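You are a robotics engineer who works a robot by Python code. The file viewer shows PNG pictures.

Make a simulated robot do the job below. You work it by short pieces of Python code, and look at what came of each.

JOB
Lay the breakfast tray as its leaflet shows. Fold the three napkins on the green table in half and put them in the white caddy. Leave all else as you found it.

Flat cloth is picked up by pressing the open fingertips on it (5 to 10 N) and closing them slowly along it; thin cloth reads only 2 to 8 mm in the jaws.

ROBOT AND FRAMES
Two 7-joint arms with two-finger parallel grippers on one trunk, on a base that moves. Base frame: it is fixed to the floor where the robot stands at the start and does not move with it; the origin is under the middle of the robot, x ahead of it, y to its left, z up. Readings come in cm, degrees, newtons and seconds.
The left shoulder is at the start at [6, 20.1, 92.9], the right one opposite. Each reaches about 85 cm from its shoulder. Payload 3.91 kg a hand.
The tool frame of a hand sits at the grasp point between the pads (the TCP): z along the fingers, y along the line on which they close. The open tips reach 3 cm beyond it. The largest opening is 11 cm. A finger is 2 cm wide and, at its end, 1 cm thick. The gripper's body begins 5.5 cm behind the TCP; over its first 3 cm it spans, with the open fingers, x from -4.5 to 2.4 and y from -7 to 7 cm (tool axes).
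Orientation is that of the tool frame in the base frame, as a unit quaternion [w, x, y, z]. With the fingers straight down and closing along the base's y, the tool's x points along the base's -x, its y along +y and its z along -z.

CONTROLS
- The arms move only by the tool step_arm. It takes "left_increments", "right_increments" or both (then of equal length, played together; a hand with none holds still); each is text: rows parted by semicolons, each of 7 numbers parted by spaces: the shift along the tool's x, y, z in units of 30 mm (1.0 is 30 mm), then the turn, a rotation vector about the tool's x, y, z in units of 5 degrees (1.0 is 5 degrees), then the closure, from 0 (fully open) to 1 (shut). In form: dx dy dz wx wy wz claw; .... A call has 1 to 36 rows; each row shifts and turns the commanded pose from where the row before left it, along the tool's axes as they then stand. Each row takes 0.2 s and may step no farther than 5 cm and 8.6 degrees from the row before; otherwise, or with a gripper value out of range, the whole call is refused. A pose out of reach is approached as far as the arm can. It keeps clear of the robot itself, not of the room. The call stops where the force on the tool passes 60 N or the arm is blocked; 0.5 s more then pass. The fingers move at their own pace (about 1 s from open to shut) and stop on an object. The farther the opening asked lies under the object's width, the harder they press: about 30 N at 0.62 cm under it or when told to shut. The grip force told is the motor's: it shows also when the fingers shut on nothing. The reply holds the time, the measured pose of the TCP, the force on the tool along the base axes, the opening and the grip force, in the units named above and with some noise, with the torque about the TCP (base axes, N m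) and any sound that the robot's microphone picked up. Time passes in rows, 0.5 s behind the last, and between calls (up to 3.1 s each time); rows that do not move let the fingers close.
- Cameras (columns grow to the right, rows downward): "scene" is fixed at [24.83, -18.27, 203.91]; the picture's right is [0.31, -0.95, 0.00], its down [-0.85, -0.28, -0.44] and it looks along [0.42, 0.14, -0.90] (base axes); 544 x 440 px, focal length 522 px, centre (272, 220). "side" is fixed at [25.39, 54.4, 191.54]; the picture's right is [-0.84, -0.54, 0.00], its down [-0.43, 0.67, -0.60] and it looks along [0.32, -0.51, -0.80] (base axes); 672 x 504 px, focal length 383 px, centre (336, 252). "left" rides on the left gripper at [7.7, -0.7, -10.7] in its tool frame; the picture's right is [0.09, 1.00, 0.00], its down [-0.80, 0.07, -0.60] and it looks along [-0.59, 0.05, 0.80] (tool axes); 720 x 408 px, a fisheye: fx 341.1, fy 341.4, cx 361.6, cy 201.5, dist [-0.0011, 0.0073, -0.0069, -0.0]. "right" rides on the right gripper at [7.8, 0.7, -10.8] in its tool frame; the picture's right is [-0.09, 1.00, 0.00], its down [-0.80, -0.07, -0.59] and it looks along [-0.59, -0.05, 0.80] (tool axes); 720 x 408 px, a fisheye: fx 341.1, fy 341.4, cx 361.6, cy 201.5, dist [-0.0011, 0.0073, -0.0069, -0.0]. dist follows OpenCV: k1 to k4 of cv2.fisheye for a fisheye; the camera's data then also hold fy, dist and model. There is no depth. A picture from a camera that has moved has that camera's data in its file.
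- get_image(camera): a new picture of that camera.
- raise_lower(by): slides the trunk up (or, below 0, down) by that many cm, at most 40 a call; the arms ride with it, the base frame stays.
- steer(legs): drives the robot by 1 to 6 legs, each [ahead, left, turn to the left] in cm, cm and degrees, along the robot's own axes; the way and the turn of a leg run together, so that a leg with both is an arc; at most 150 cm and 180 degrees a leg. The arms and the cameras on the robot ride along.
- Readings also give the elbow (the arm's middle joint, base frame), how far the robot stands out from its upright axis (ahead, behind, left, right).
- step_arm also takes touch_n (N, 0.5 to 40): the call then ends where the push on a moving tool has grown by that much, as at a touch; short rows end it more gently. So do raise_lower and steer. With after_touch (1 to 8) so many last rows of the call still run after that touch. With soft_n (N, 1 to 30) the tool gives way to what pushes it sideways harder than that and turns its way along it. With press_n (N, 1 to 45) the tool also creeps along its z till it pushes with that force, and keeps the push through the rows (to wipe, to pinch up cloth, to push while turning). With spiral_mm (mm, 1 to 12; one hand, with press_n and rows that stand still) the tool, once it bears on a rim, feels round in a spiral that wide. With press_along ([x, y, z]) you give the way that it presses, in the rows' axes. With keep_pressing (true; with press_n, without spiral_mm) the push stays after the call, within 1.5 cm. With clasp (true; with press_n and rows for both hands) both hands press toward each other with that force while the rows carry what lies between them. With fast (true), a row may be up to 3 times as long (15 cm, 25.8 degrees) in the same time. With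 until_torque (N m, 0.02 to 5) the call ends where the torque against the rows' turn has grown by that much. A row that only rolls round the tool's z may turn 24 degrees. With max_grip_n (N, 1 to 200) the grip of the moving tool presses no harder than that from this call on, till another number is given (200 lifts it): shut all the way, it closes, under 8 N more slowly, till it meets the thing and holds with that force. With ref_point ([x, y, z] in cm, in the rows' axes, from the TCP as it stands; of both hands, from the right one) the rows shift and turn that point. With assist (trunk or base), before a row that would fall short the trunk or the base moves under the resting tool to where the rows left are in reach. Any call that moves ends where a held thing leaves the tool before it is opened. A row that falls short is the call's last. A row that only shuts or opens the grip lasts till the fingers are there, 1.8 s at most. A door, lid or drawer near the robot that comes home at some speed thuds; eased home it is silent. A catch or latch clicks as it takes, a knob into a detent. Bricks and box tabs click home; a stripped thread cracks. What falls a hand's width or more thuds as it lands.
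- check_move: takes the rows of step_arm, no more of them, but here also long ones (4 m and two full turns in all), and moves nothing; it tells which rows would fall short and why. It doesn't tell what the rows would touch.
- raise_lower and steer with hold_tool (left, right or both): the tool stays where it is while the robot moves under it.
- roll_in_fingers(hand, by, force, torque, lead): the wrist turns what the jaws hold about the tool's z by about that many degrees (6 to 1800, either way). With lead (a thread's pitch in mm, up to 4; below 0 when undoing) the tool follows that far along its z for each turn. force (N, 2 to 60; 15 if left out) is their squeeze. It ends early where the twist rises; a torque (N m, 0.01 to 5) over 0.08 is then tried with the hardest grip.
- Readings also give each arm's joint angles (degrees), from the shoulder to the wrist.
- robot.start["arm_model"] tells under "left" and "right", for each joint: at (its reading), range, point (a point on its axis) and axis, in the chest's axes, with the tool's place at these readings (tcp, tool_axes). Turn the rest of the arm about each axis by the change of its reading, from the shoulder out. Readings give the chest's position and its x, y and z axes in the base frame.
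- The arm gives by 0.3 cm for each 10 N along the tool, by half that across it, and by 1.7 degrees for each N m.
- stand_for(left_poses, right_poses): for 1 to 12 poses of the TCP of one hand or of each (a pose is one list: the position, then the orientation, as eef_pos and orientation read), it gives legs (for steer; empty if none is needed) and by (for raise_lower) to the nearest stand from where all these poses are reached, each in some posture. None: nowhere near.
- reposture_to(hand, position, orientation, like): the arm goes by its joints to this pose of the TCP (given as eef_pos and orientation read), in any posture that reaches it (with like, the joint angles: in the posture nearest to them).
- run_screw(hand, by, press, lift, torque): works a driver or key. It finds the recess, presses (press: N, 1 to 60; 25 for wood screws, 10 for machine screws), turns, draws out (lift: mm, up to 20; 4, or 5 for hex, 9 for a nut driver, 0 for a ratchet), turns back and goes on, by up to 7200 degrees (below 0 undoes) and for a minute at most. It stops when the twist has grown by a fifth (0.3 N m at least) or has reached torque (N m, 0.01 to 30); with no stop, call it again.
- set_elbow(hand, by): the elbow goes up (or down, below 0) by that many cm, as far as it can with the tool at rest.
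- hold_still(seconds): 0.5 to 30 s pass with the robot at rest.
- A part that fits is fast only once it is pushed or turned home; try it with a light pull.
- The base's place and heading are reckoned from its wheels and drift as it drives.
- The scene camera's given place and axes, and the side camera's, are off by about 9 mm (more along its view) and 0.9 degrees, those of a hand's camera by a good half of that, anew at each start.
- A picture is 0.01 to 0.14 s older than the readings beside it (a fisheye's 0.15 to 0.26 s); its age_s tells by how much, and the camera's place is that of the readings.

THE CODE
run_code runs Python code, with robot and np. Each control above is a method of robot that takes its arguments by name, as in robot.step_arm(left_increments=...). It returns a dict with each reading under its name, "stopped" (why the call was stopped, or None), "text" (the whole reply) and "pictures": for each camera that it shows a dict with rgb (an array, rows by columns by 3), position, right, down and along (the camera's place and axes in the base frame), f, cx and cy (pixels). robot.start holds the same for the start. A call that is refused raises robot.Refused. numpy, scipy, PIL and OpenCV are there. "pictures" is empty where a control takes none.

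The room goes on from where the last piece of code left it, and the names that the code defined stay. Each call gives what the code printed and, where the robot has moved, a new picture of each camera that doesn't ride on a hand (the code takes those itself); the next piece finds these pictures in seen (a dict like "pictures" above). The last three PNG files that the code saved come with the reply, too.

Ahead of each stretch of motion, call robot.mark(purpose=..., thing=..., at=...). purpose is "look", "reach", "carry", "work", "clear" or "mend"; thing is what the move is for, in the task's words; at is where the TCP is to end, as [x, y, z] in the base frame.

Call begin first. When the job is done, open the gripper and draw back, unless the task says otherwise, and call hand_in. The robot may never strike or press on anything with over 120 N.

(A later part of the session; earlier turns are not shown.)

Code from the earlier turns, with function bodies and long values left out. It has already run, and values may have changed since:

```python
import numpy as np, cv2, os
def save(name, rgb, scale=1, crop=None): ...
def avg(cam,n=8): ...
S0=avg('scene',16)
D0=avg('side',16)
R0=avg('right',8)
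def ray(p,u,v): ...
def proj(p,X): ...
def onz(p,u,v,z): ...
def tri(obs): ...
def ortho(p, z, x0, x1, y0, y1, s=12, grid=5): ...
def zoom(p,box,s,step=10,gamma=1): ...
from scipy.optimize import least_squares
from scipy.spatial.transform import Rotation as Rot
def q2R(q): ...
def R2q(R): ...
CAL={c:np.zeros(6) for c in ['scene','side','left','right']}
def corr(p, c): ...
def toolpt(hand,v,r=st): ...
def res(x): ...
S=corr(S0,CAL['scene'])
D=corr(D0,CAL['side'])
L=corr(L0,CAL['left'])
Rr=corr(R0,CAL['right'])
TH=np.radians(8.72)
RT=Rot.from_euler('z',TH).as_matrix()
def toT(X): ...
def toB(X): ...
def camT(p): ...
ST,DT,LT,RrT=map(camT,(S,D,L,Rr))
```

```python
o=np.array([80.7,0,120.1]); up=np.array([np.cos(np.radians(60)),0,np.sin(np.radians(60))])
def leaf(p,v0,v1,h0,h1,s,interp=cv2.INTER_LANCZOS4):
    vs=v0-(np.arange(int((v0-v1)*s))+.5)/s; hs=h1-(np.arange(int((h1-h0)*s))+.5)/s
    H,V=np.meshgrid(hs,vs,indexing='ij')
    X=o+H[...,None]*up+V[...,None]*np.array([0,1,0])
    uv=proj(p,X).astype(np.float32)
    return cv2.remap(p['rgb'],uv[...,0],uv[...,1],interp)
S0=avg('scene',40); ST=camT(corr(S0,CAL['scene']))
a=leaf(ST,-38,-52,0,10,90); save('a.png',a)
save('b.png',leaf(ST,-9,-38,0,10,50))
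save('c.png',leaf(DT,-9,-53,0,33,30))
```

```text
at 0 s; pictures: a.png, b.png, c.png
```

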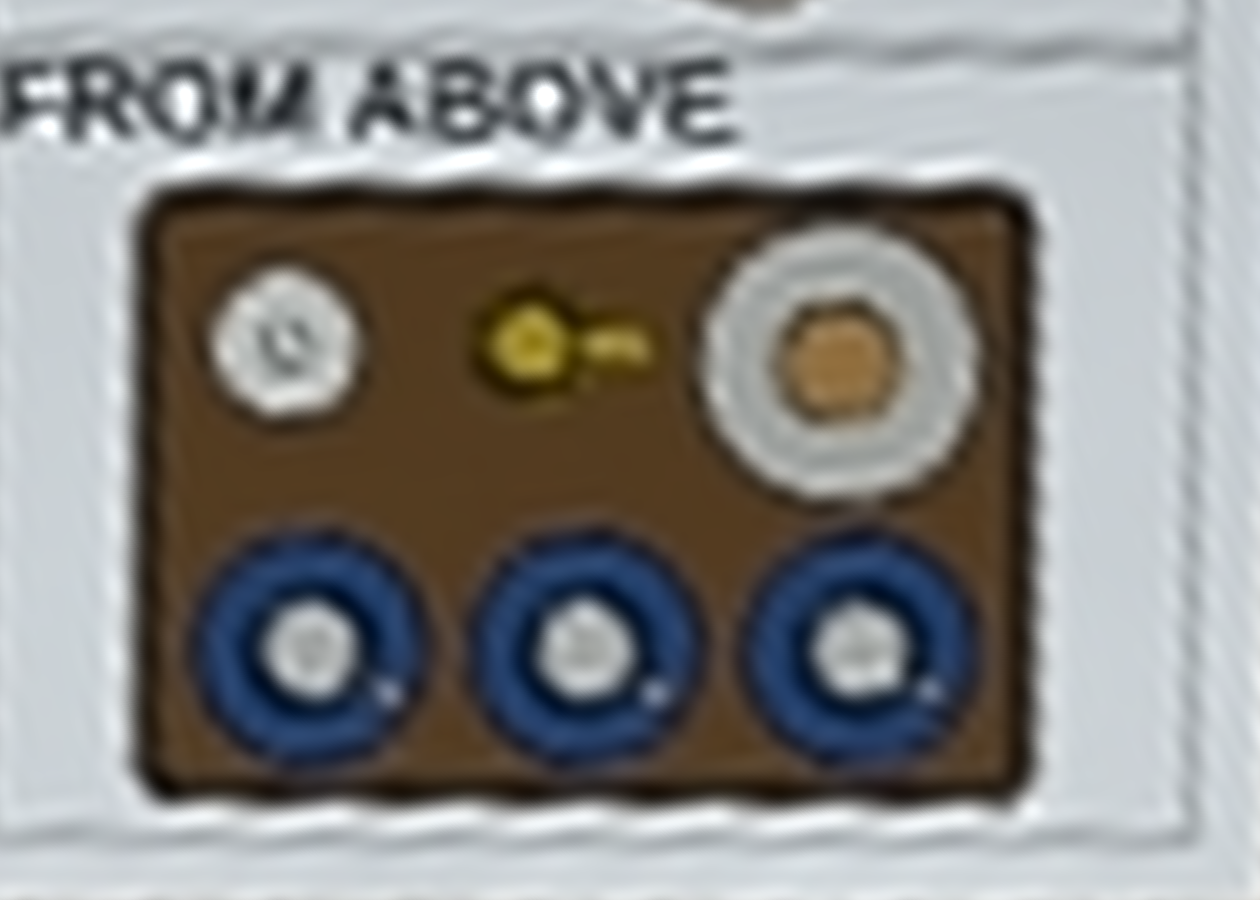

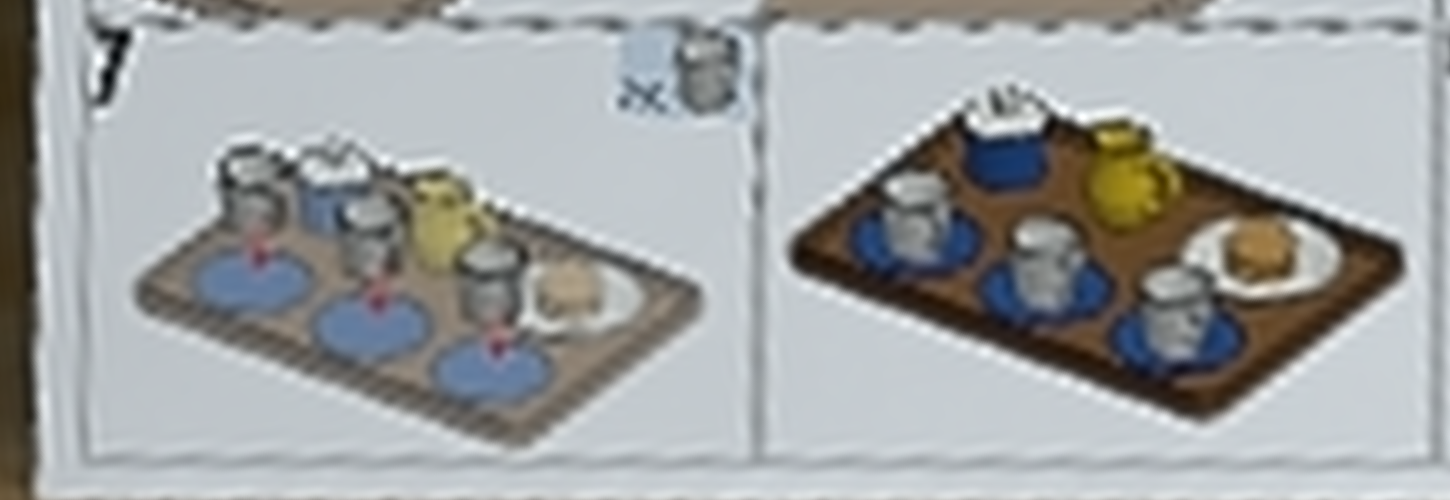

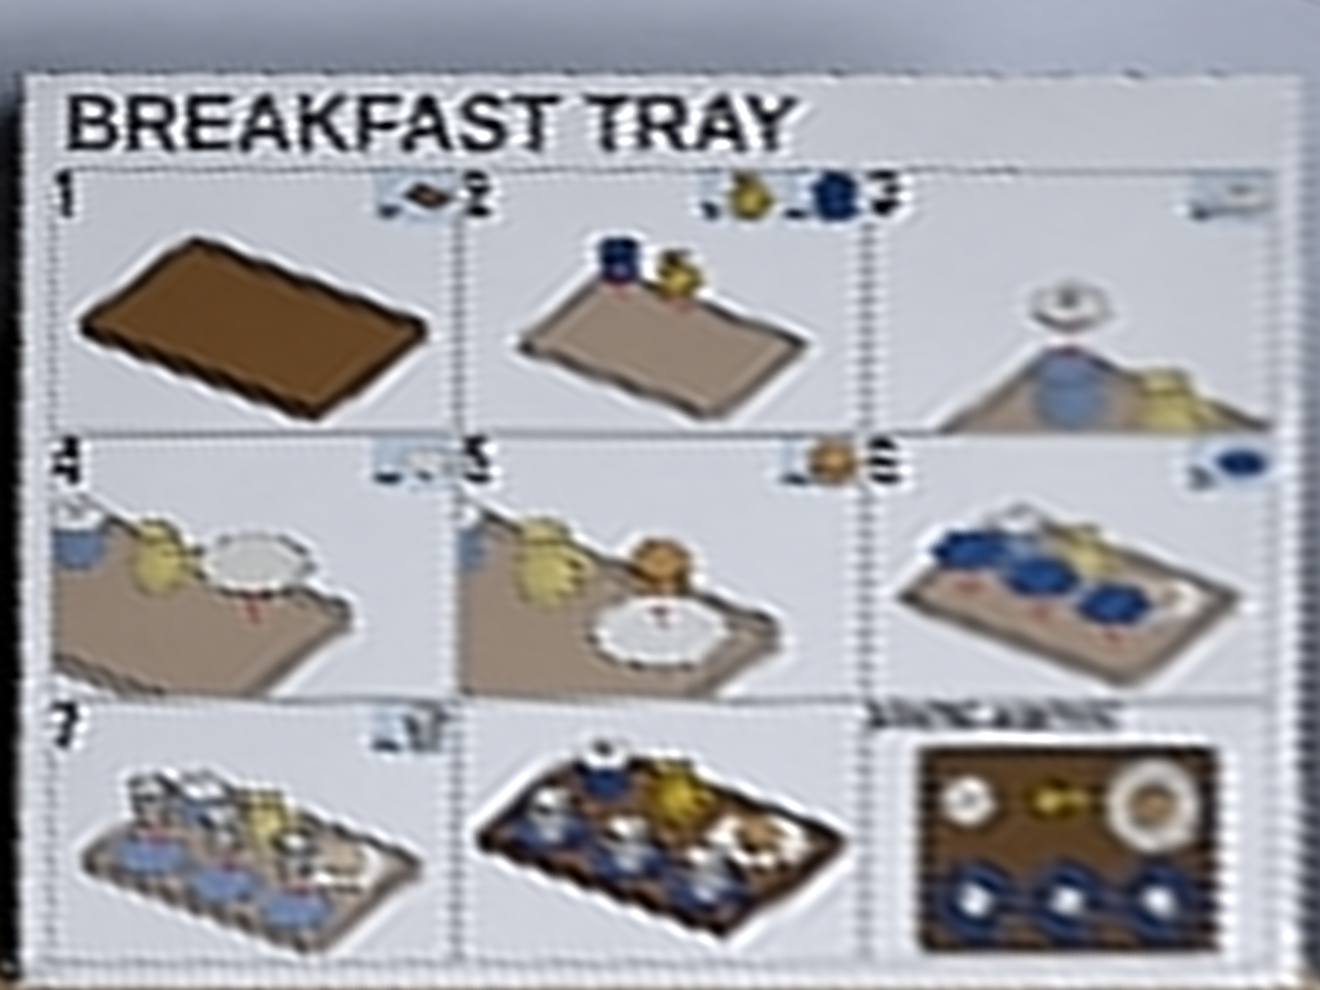

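```python
from scipy.ndimage import map_coordinates, gaussian_filter
def samp(img,uv): return map_coordinates(img,[uv[...,1],uv[...,0]],order=3,mode='nearest')
def feat(p,kind):
    im=p['rgb'].astype(float)
    if kind=='blue': return (im[...,2]-im[...,0])/(im.sum(-1)+30)*255
    if kind=='lum': return im.mean(-1)
    if kind=='R': return im[...,0]
    if kind=='B': return im[...,2]
    if kind=='yel': return (im[...,0]-im[...,2])
def edgepts(p,c,r,kind,sign,w=.7,angs=None):
    f=feat(p,kind); out=[]
    for a in (np.radians(angs) if angs is not None else np.linspace(0,2*np.pi,72,endpoint=False)):
        rs=np.linspace(r-w,r+w,57)
        X=np.stack([c[0]+rs*np.cos(a),c[1]+rs*np.sin(a),np.full_like(rs,c[2])],-1)
        uv=proj(p,X); g=np.gradient(gaussian_filter(samp(f,uv),1.5))*sign
        i=np.argmax(g)
        if 2<i<54: out.append(uv[i])
    return np.array(out)
def fitcirc(sets,c,r,fixz=False):
    def rs(x):
        z=c[2] if fixz else x[2]
        return np.concatenate([np.linalg.norm(onz(p,e[:,0],e[:,1],z)[:,:2]-x[:2],axis=1)-x[3] for p,e in sets]+[[(x[2]-c[2])*1e-3]])
    s=least_squares(rs,[*c,r],loss='soft_l1',f_scale=.04)
    return s.x,np.median(abs(s.fun))
for n,c,r,k,sg in [('s1',(79.5,28.9,79),5.4,'R',1),('s2',(79.5,16.5,79),5.4,'R',1),('s3',(79.5,4.1,79),5.4,'R',1),('plate',(73.5,-23.4,79.3),6.6,'B',-1),('lid',(85.3,-3.6,78.7),3.45,'lum',-1)]:
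    for it in range(2):
        sets=[(p,edgepts(p,c,r,k,sg)) for p in (ST,DT)]
        xx,e=fitcirc(sets,c,r); c=xx[:3]; r=xx[3]
    print(n,xx.round(2),round(e,3),[fitcirc([s],c,r,True)[0][3].round(2) for s in sets])
save('a.png',np.vstack([ortho(ST,79.2,68,75,-12,38,28),ortho(DT,79.2,68,75,-12,38,28),ortho(ST,79.2,38,46,-12,38,28),ortho(DT,79.2,38,46,-12,38,28),ortho(LT,79.2,38,46,-12,38,28)]))
save('b.png',np.vstack([ortho(ST,84,86,101,-24,38,24),ortho(DT,84,86,101,-24,38,24)]))
```

```text
s1 [79.44 28.89 79.51  5.45] 0.051 [np.float64(5.42), np.float64(5.47)]
s2 [79.41 16.46 79.47  5.42] 0.076 [np.float64(5.38), np.float64(5.49)]
s3 [79.44  4.18 79.46  5.48] 0.077 [np.float64(5.41), np.float64(5.58)]
plate [ 73.29 -23.32  79.9    6.47] 0.217 [np.float64(6.6), np.float64(6.24)]
lid [85.08 -3.66 79.29  3.44] 0.05 [np.float64(3.45), np.float64(3.44)]
at 0 s; pictures: a.png, b.png
```

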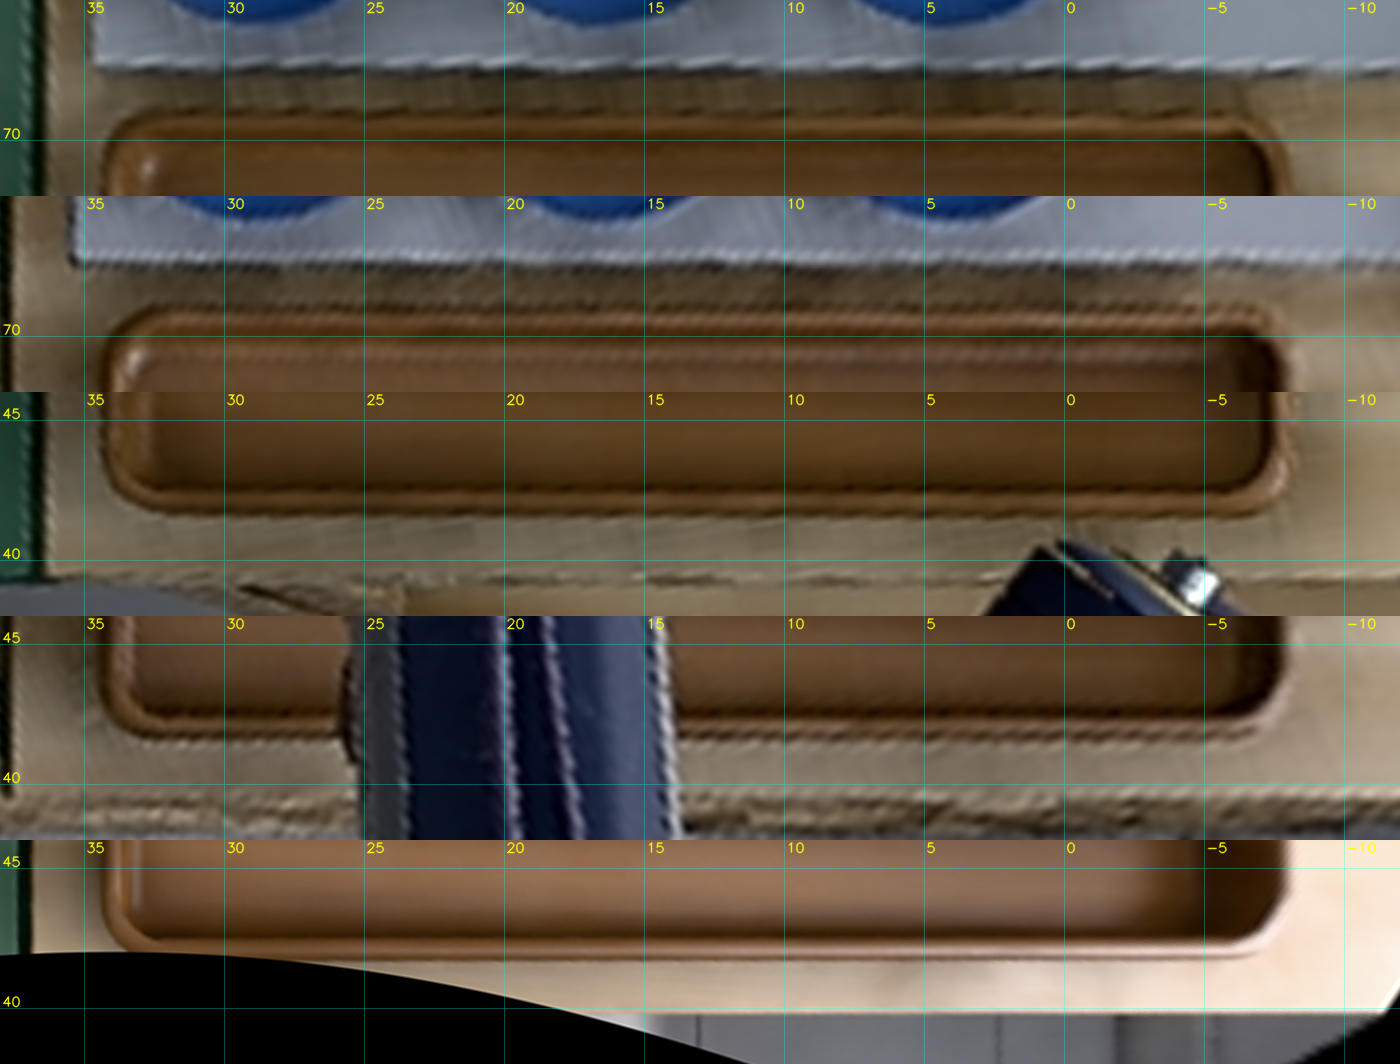

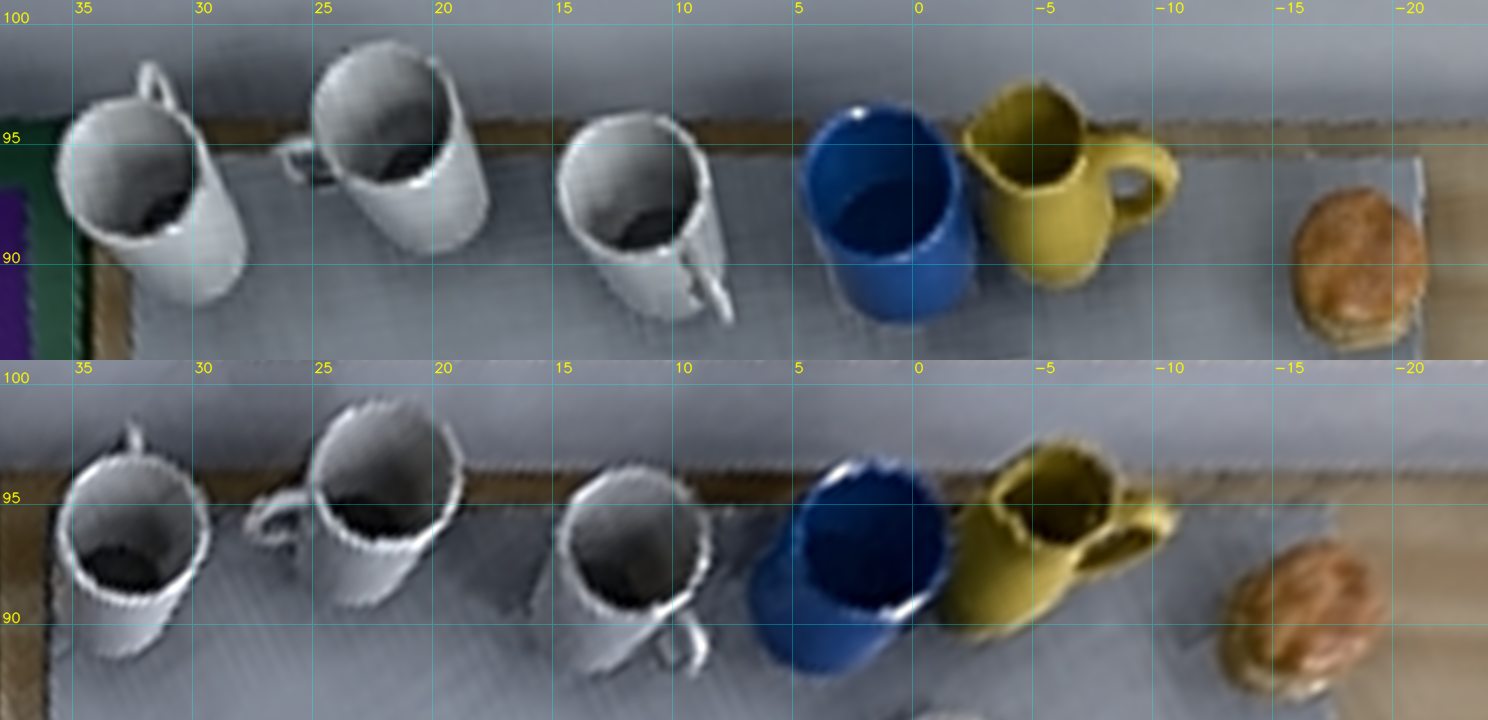

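```python
print('ledge back',onz(DT,72,304,119.5).round(1))
save('a.png',zoom(R0,(200,0,720,160),3,20,0.8))
save('b.png',zoom(S0,(30,330,450,440),3.7,20,0.6))
save('c.png',np.vstack([ortho(RrT,0,10,70,-70,80,8),ortho(ST,0,10,70,-70,80,8),ortho(DT,0,0,60,-70,80,8)]))
```

```text
ledge back [101.8  36.5 119.5]
at 0 s; pictures: a.png, b.png, c.png
```

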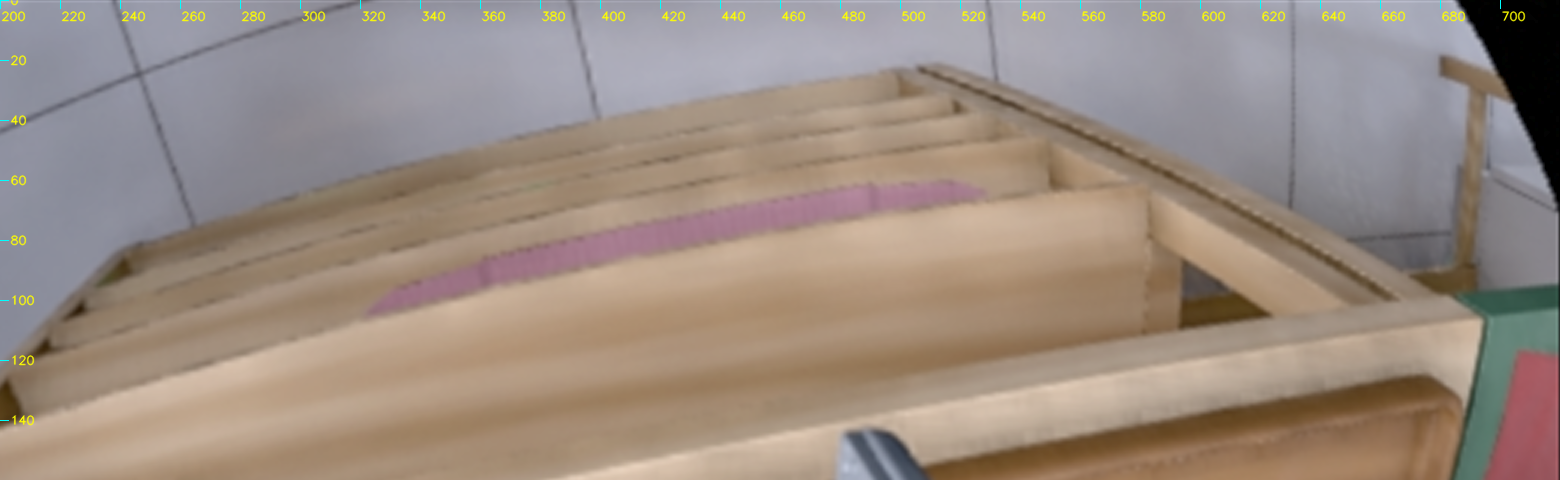

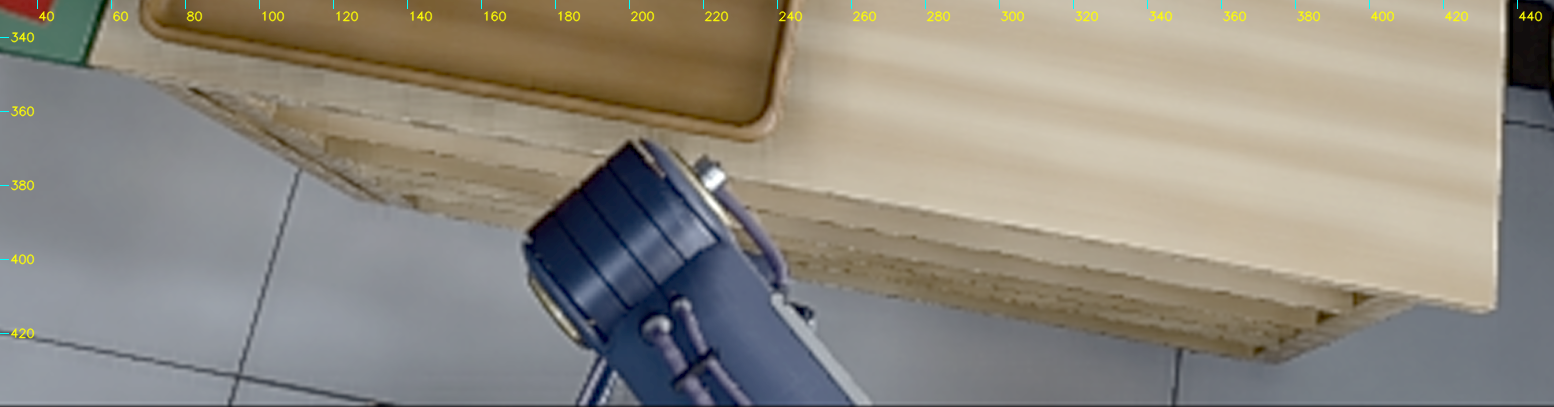

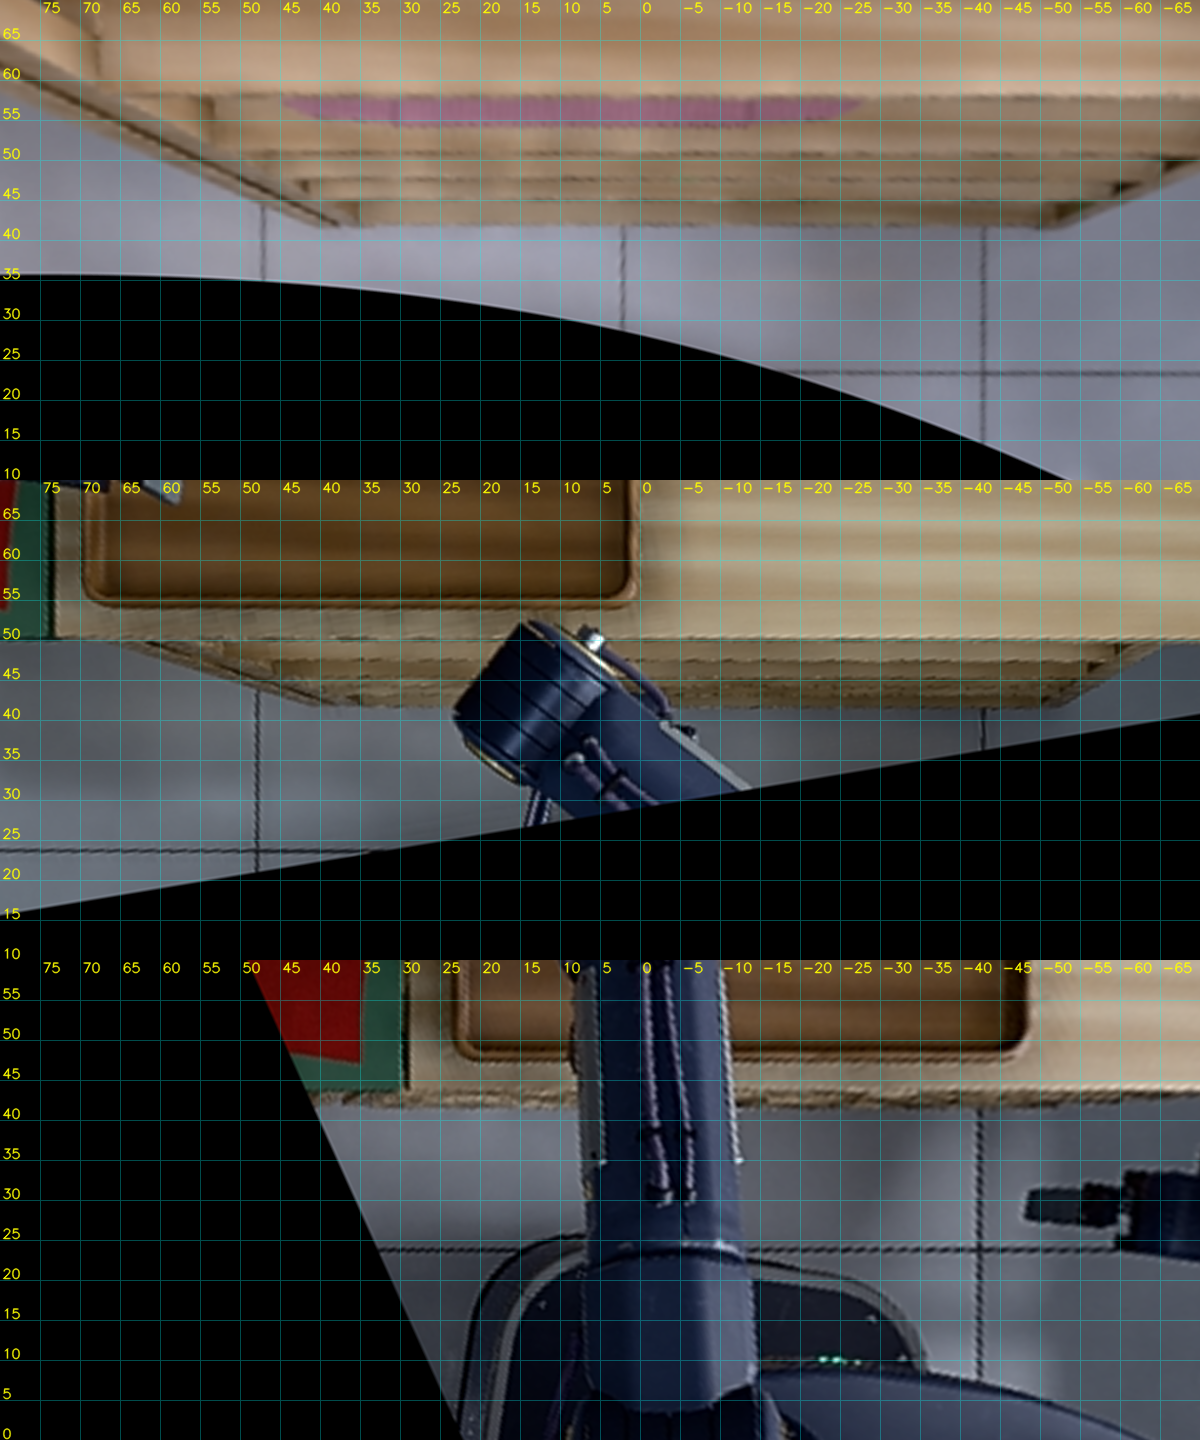

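```python
AM=robot.start['arm_model']
def rotm(a,t):
    K=np.array([[0,-a[2],a[1]],[a[2],0,-a[0]],[-a[1],a[0],0]]); return np.eye(3)+np.sin(t)*K+(1-np.cos(t))*K@K
ARM={}
for h in AM:
    m=AM[h]; ax=np.array(m['axis']); ax/=np.linalg.norm(ax,axis=1,keepdims=True)
    U,_,Vt=np.linalg.svd(np.array(m['tool_axes']).T)
    ARM[h]=dict(at=np.array(m['at']),rng=np.array(m['range']),pt=np.array(m['point']),ax=ax,tcp=np.array(m['tcp']),R=U@Vt)
def fk(h,q):
    m=ARM[h]; R=np.eye(3); t=np.zeros(3); P=[];A=[]
    for i in range(7):
        P.append(R@m['pt'][i]+t); A.append(R@m['ax'][i])
        Ri=rotm(m['ax'][i],np.radians(q[i]-m['at'][i])); ti=m['pt'][i]-Ri@m['pt'][i]
        t=R@ti+t; R=R@Ri
    return R@m['tcp']+t,R@m['R'],np.array(P),np.array(A)
def ik(h,p,R,q0,it=60,k0=0.05,qref=None):
    m=ARM[h]; q=np.array(q0,float); mid=m['rng'].mean(1); half=(m['rng'][:,1]-m['rng'][:,0])/2
    for n in range(it):
        pp,RR,P,A=fk(h,q)
        e=np.concatenate([p-pp,20*Rot.from_matrix(R@RR.T).as_rotvec()])
        J=np.vstack([np.cross(A,pp-P).T,20*A.T])
        Ji=J.T@np.linalg.inv(J@J.T+np.eye(6)*1.0)
        g=-k0*((q-mid)/half)**7*(3 if n<it-10 else 0)
        dq=Ji@e+(np.eye(7)-np.linalg.pinv(J)@J)@g
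        s=np.abs(dq).max(); 
        if s>.25: dq*=.25/s
        q=np.clip(q+np.degrees(dq),m['rng'][:,0],m['rng'][:,1])
    pp,RR,P,A=fk(h,q)
    return q,np.linalg.norm(p-pp),np.degrees(np.linalg.norm(Rot.from_matrix(R@RR.T).as_rotvec())),P
RD=np.diag([-1.,1,-1])
def ori(yaw=0,tilt=0,roll=0):
    # fingers down, leaning by tilt toward heading yaw (table axes); roll about the fingers
    return Rot.from_euler('z',yaw,degrees=True).as_matrix()@Rot.from_euler('y',-tilt,degrees=True).as_matrix()@RD@Rot.from_euler('z',roll,degrees=True).as_matrix()
for h in ARM:
    q=ARM[h]['at'].copy(); 
    for e in (2,10,20,30,45,60):
        q[3]=e; P=fk(h,q)[2]; print(h,e,np.linalg.norm(P[5]-P[1]).round(1),end='; ')
    print()
def test(h,base,pos,R,q0=None,cz=92.9):
    q,ep,er,P=ik(h,np.array(pos)-np.array([base[0],base[1],cz]),R,ARM[h]['at'] if q0 is None else q0)
    return q,ep,er,P+np.array([base[0],base[1],cz])
def show(n,h,base,pos,R,q0=None,cz=92.9):
    q,ep,er,P=test(h,base,pos,R,q0,cz); print(n,h,base,'q',q.round(0),'err',round(ep,1),round(er,1),'elbow',P[3].round(0),'wrist',P[5].round(0)); return q
for t in (35,40,45,50):
    show('cup2 t%d'%t,'right',(13.5,42),(96.0,21.9,82.5),ori(0,t))
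    show('cup1 t%d'%t,'left',(13.5,12.4),(93.7,32.5,82.5),ori(0,t))
```

```text
left 2 65.0; left 10 64.8; left 20 64.0; left 30 62.8; left 45 60.1; left 60 56.3; 
right 2 65.0; right 10 64.8; right 20 64.0; right 30 62.8; right 45 60.1; right 60 56.3; 
cup2 t35 right (13.5, 42) q [ -2.  85.  27.   2. -47.  61.  -0.] err 2.0 2.5 elbow [53. 22. 96.] wrist [84. 23. 98.]
cup1 t35 left (13.5, 12.4) q [ -2.  71.   1.  29. -25.  47.   7.] err 0.0 0.0 elbow [ 51.  35. 104.] wrist [82. 33. 99.]
cup2 t40 right (13.5, 42) q [  3.  75.  24.  23. -51.  47.  12.] err 0.0 0.0 elbow [ 52.  17. 100.] wrist [83. 22. 98.]
cup1 t40 left (13.5, 12.4) q [ -2.  67.  -1.  38. -27.  36.  11.] err 0.0 0.0 elbow [ 50.  36. 106.] wrist [81. 33. 98.]
cup2 t45 right (13.5, 42) q [  5.  72.  23.  33. -56.  37.  19.] err 0.0 0.0 elbow [ 51.  16. 102.] wrist [82. 22. 97.]
cup1 t45 left (13.5, 12.4) q [ -3.  65.  -3.  45. -29.  27.  15.] err 0.0 0.0 elbow [ 50.  36. 107.] wrist [79. 33. 97.]
cup2 t50 right (13.5, 42) q [  6.  69.  20.  40. -62.  29.  28.] err 0.0 0.0 elbow [ 51.  15. 103.] wrist [80. 22. 96.]
cup1 t50 left (13.5, 12.4) q [ -4.  63.  -8.  51. -31.  18.  20.] err 0.0 0.0 elbow [ 49.  36. 108.] wrist [78. 33. 96.]
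at 0 s; pictures: none, as the robot has not moved
```

```python
def tcp_for(c,ztip,yaw,tilt,fw=0.5,roll=0):
    # tip centre fw beyond the axis c, at height ztip
    R=ori(yaw,tilt,roll); d=np.array([np.cos(np.radians(yaw)),np.sin(np.radians(yaw)),0])
    return np.array([c[0],c[1],ztip])+fw*d-3*R[:,2],R
def path(n,h,base,poses,q0=None,cz=92.9,N=6):
    q=ARM[h]['at'] if q0 is None else q0
    for i,(a,b) in enumerate(zip(poses[:-1],poses[1:])):
        for t in np.linspace(0,1,N)[(1 if i else 0):]:
            w=np.array(a)*(1-t)+np.array(b)*t
            p,R=tcp_for(w[:2],w[2],w[3],w[4],.8,w[5] if len(w)>5 else 0)
            q,ep,er,P=test(h,base,p,R,q,cz)
            if t in(0,1) or ep>.1: print(n,w.round(0),'q',q.round(0),'err',round(ep,1),round(er,1),'elb',P[3].round(0),'wr',P[5].round(0))
    return q
A=(13.5,20)
path('bowl','right',A,[(93.9,1.5,81,-20,45),(88,4,90,-20,45),(63.45,27.25,81.4,10,45)])
path('jug','right',A,[(94.4,-5.6,81,-35,50),(88,-3,90,-35,50),(63.45,15.85,81.4,-37,50)])
path('cup1','left',A,[(94,32.5,81,0,42),(85,32,95,0,42),(55,28,95,-90,42),(49,26,82,-115,42)])
path('cup2','right',(13.5,38),[(96.3,21.9,81,0,44),(85,20,95,0,44),(58,3,95,100,44),(49,0.25,82,132,44)])
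path('cup2','right',(13.5,24),[(96.3,21.9,81,8,53),(85,20,95,8,53),(58,3,95,100,53),(49,0.25,82,140,53)])
path('plate','right',A,[(68,-23.4,79,0,45,90),(68,-23,88,0,45,90),(57,1,79,0,45,90)])
path('plate','right',A,[(68,-23.4,79,0,45,-90),(68,-23,88,0,45,-90),(57,1,79,0,45,-90)])
```

```text
bowl [ 94.   2.  81. -20.  45.] q [ -5.  67.   9.  44. -68.  43.  60.] err 0.0 0.0 elb [ 50.  -2. 106.] wr [79.  7. 98.]
bowl [ 88.   4.  90. -20.  45.] q [-11.  52.   6.  60. -66.  47.  64.] err 0.0 0.0 elb [ 45.  -2. 114.] wr [ 73.   9. 107.]
bowl [63. 27. 81. 10. 45.] q [-42.  45.  -1. 108. -97.  33. 112.] err 0.0 0.0 elb [ 37.   7. 121.] wr [48. 25. 98.]
jug [ 94.  -6.  81. -35.  50.] q [ -4.  70.   3.  39. -73.  47.  74.] err 0.0 0.0 elb [ 51.  -2. 105.] wr [80.  4. 96.]
jug [ 88.  -3.  90. -35.  50.] q [-12.  52.  -2.  60. -71.  50.  79.] err 0.0 0.0 elb [ 45.  -2. 114.] wr [ 74.   7. 105.]
jug [ 63.  16.  81. -37.  50.] q [-56.  52. -21. 103. -67.  53. 127.] err 0.0 0.0 elb [ 34.  13. 120.] wr [50. 26. 97.]
cup1 [94. 32. 81.  0. 42.] q [-10.  67.  -4.  43. -33.  33.  24.] err 0.0 0.0 elb [ 50.  39. 107.] wr [79. 33. 98.]
cup1 [85. 32. 95.  0. 42.] q [-19.  43.  -7.  65. -34.  39.  29.] err 0.0 0.0 elb [ 41.  41. 119.] wr [ 70.  32. 112.]
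cup1 [ 55.  28.  95. -90.  42.] q [ 37.  20.  54. 103.   6.  60. -78.] err 0.0 0.0 elb [ 29.  58. 120.] wr [ 55.  43. 112.]
cup1 [  49.   26.   82. -115.   42.] q [ 36.  40.  53. 112. -11.  55. -91.] err 0.0 0.0 elb [ 37.  61. 113.] wr [55. 40. 99.]
cup2 [96. 22. 81.  0. 44.] q [  1.  71.  21.  36. -58.  39.  26.] err 0.0 0.0 elb [ 51.  13. 103.] wr [81. 22. 98.]
cup2 [85. 20. 95.  0. 44.] q [  2.  40.  20.  69. -56.  41.  35.] err 0.0 0.0 elb [ 41.   8. 117.] wr [ 69.  20. 112.]
cup2 [ 58.   3.  95. 100.  44.] q [  60.   38.   62.   66.  -10.  102. -102.] err 0.0 0.0 elb [ 30.  -8. 112.] wr [ 61. -12. 112.]
cup2 [ 49.   0.  82. 132.  44.] q [  62.   42.   50.   80.  -24.  103. -137.] err 0.0 0.0 elb [ 30. -10. 109.] wr [ 59. -11.  99.]
cup2 [96. 22. 81.  8. 53.] q [ -9.  75.  17.  39. -70.  28.  42.] err 0.0 0.0 elb [ 52.   6. 103.] wr [79. 19. 95.]
cup2 [85. 20. 95.  8. 53.] q [-15.  44.  11.  73. -69.  31.  54.] err 0.0 0.0 elb [ 42.   1. 118.] wr [ 67.  18. 109.]
cup2 [ 58.   3.  95. 100.  53.] q [ 61.  47.  81.  84. -13.  86. -82.] err 0.0 0.0 elb [ 32. -24. 107.] wr [ 61. -15. 109.]
cup2 [ 49.   0.  82. 140.  53.] q [  50.   49.   53.   90.  -18.   98. -123.] err 0.0 0.0 elb [ 36. -22. 107.] wr [ 63. -11.  96.]
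plate [ 68. -23.  79.   0.  45.  90.] q [ 50.  28.  23. 104.  16.   4.  32.] err 0.0 0.0 elb [ 29. -22. 117.] wr [ 52. -23.  96.]
plate [ 68. -23.  88.   0.  45.  90.] q [ 36.  16.  10. 100.  14.  16.  42.] err 0.0 0.0 elb [ 27. -16. 122.] wr [ 52. -23. 105.]
plate [57.  1. 79.  0. 45. 90.] q [-14.  21. -10. 141.  32. -30.  54.] err 0.0 0.0 elb [ 31.  -8. 124.] wr [41.  1. 96.]
plate [ 68. -23.  79.   0.  45. -90.] q [  30.   26.   -3.  104. -103.  -12.  -22.] err 0.0 0.0 elb [ 32. -18. 119.] wr [ 52. -23.  96.]
plate [ 68. -23.  88.   0.  45. -90.] q [ -19.   27.  -63.  100. -109.  -34.    0.] err 0.0 0.0 elb [ 34.  -6. 123.] wr [ 52. -23. 105.]
plate [ 57.   1.  79.   0.  45. -90.] q [-62.  42. -67. 141. -26. -28. -53.] err 0.0 0.0 elb [ 30.  10. 123.] wr [41.  1. 96.]
at 0 s; pictures: none, as the robot has not moved
```

```python
STATE={k:v for k,v in robot.start.items() if k not in('pictures','arm_model')}
ODO=np.zeros(3)   # true table place = rot(ODO[2])*told + ODO[:2]
def upd(r):
    for k,v in r.items():
        if k not in('pictures',): STATE[k]=v
    return r
def RO(): return Rot.from_euler('z',ODO[2],degrees=True).as_matrix()
def b2w(p): return RO()@toT(p)+np.array([ODO[0],ODO[1],0])
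def w2b(p): return toB(RO().T@(np.asarray(p,float)-np.array([ODO[0],ODO[1],0])))
def Rb2w(R): return RO()@RT.T@R
def Rw2b(R): return RT@RO().T@R
def pose(h): return b2w(STATE[h+'_eef_pos']),Rb2w(q2R(STATE[h+'_orientation']))
def basepose():
    x,y,t=STATE['robot x, y, heading']; p=b2w([x,y,0]); return np.array([p[0],p[1],t-np.degrees(TH)+ODO[2]])
def leg_to(u,v,hd=0):
    b=basepose(); dt=hd-b[2]; d=np.array([u-b[0],v-b[1],0])
    l=Rot.from_euler('z',-(b[2]+dt/2),degrees=True).as_matrix()@d/np.sinc(np.radians(dt/2)/np.pi)
    return [round(l[0],2),round(l[1],2),round(dt,2)]
print(basepose(),leg_to(13.4,20))
robot.mark(purpose='reach',thing='sugar bowl',at=[float(v) for v in w2b([44.3,18.3,97.3]).round(1)])
r=upd(robot.steer(legs=[leg_to(13.4,20)]))
print(r['text']); print(basepose())
```

```text
[-0.09193175 -0.13765374 -8.72      ] [np.float64(11.93), np.float64(21.13), np.float64(8.72)]
clock: 6.2
left_eef_pos: [47.78, 60.88, 92.83]
left_orientation: [-0.001, -0.065, 0.998, 0.0]
left_force: [0.0, -0.3, 0.0]
left_wrist_torque: [0.02, 0.03, 0.0]
left_grip_width: 10.99
left_grasp_force: 0.1
left_joint angles: [10.7, 14.4, -2.3, 90.1, -20.0, 71.9, -7.3]
left_elbow: [19.0, 53.3, 123.1]
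right_eef_pos: [39.96, 21.18, 97.3]
right_orientation: [-0.001, -0.065, 0.998, 0.0]
right_force: [0.3, 0.1, 0.2]
right_wrist_torque: [-0.01, 0.05, 0.01]
right_grip_width: 10.99
right_grasp_force: 0.1
right_joint angles: [-18.2, 17.3, 33.9, 104.9, -22.2, 78.1, 60.3]
right_elbow: [28.2, -7.1, 124.3]
trunk travel left (down, up): [-37.3, 21.7]
robot x, y, heading: [9.03, 19.16, 7.8]
stands out: [48.0, 29.0, 44.0, 35.0]
chest position: [9.24, 18.92, 92.88]
chest axes: [[0.9915, 0.1302, -0.0014], [-0.1302, 0.9915, -0.0006], [0.0013, 0.0008, 1.0]]
stops so far: 1
stopped in leg 1: the robot was blocked (the scanner: something stands in the base's way); the commanded pose is now the measured one
[11.83039076 17.56952915 -0.92      ]
at 6 s; pictures: scene, side
```

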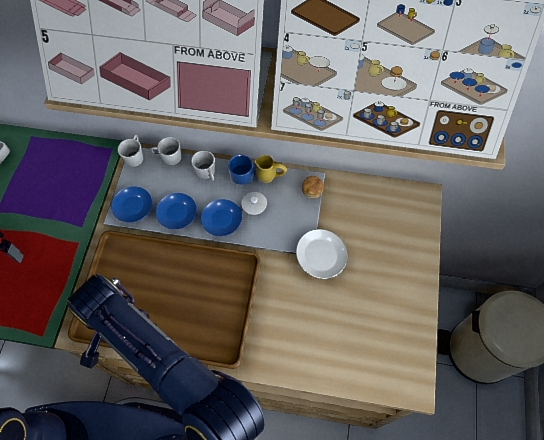

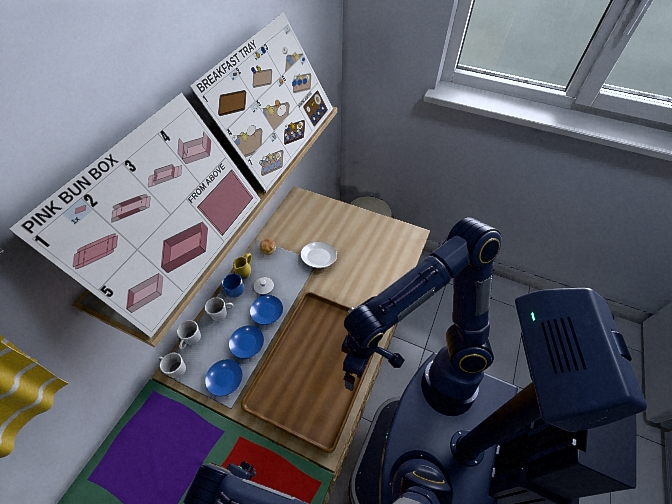

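```python
def world(p,cam):
    q=camT(corr(p,CAL[cam]))
    if cam in('left','right'):
        q['position']=RO()@q['position']+np.array([ODO[0],ODO[1],0])
        for k in('right','down','along'): q[k]=RO()@q[k]
    return q
SHOTS={}
def shot(cam,n=4,name=None):
    p=avg(cam,n)
    if cam in('left','right'): p['tool']=(np.array(STATE[cam+'_eef_pos']),q2R(STATE[cam+'_orientation']),STATE[cam+'_grip_width'])
    p['cam']=cam
    if name: SHOTS[name]=p
    return world(p,cam)
L1=shot('left',6,'L1'); R1=shot('right',6,'R1'); S1=shot('scene',8,'S1'); D1=shot('side',8,'D1')
save('a.png',zoom(L1,(0,0,720,408),2.2,20)); save('b.png',zoom(R1,(0,0,720,408),2.2,20))
save('c.png',np.vstack([ortho(L1,77.2,35,105,-10,125,10),ortho(R1,77.2,35,85,-60,75,10)]))
```

```text
at 6 s; pictures: a.png, b.png, c.png
```

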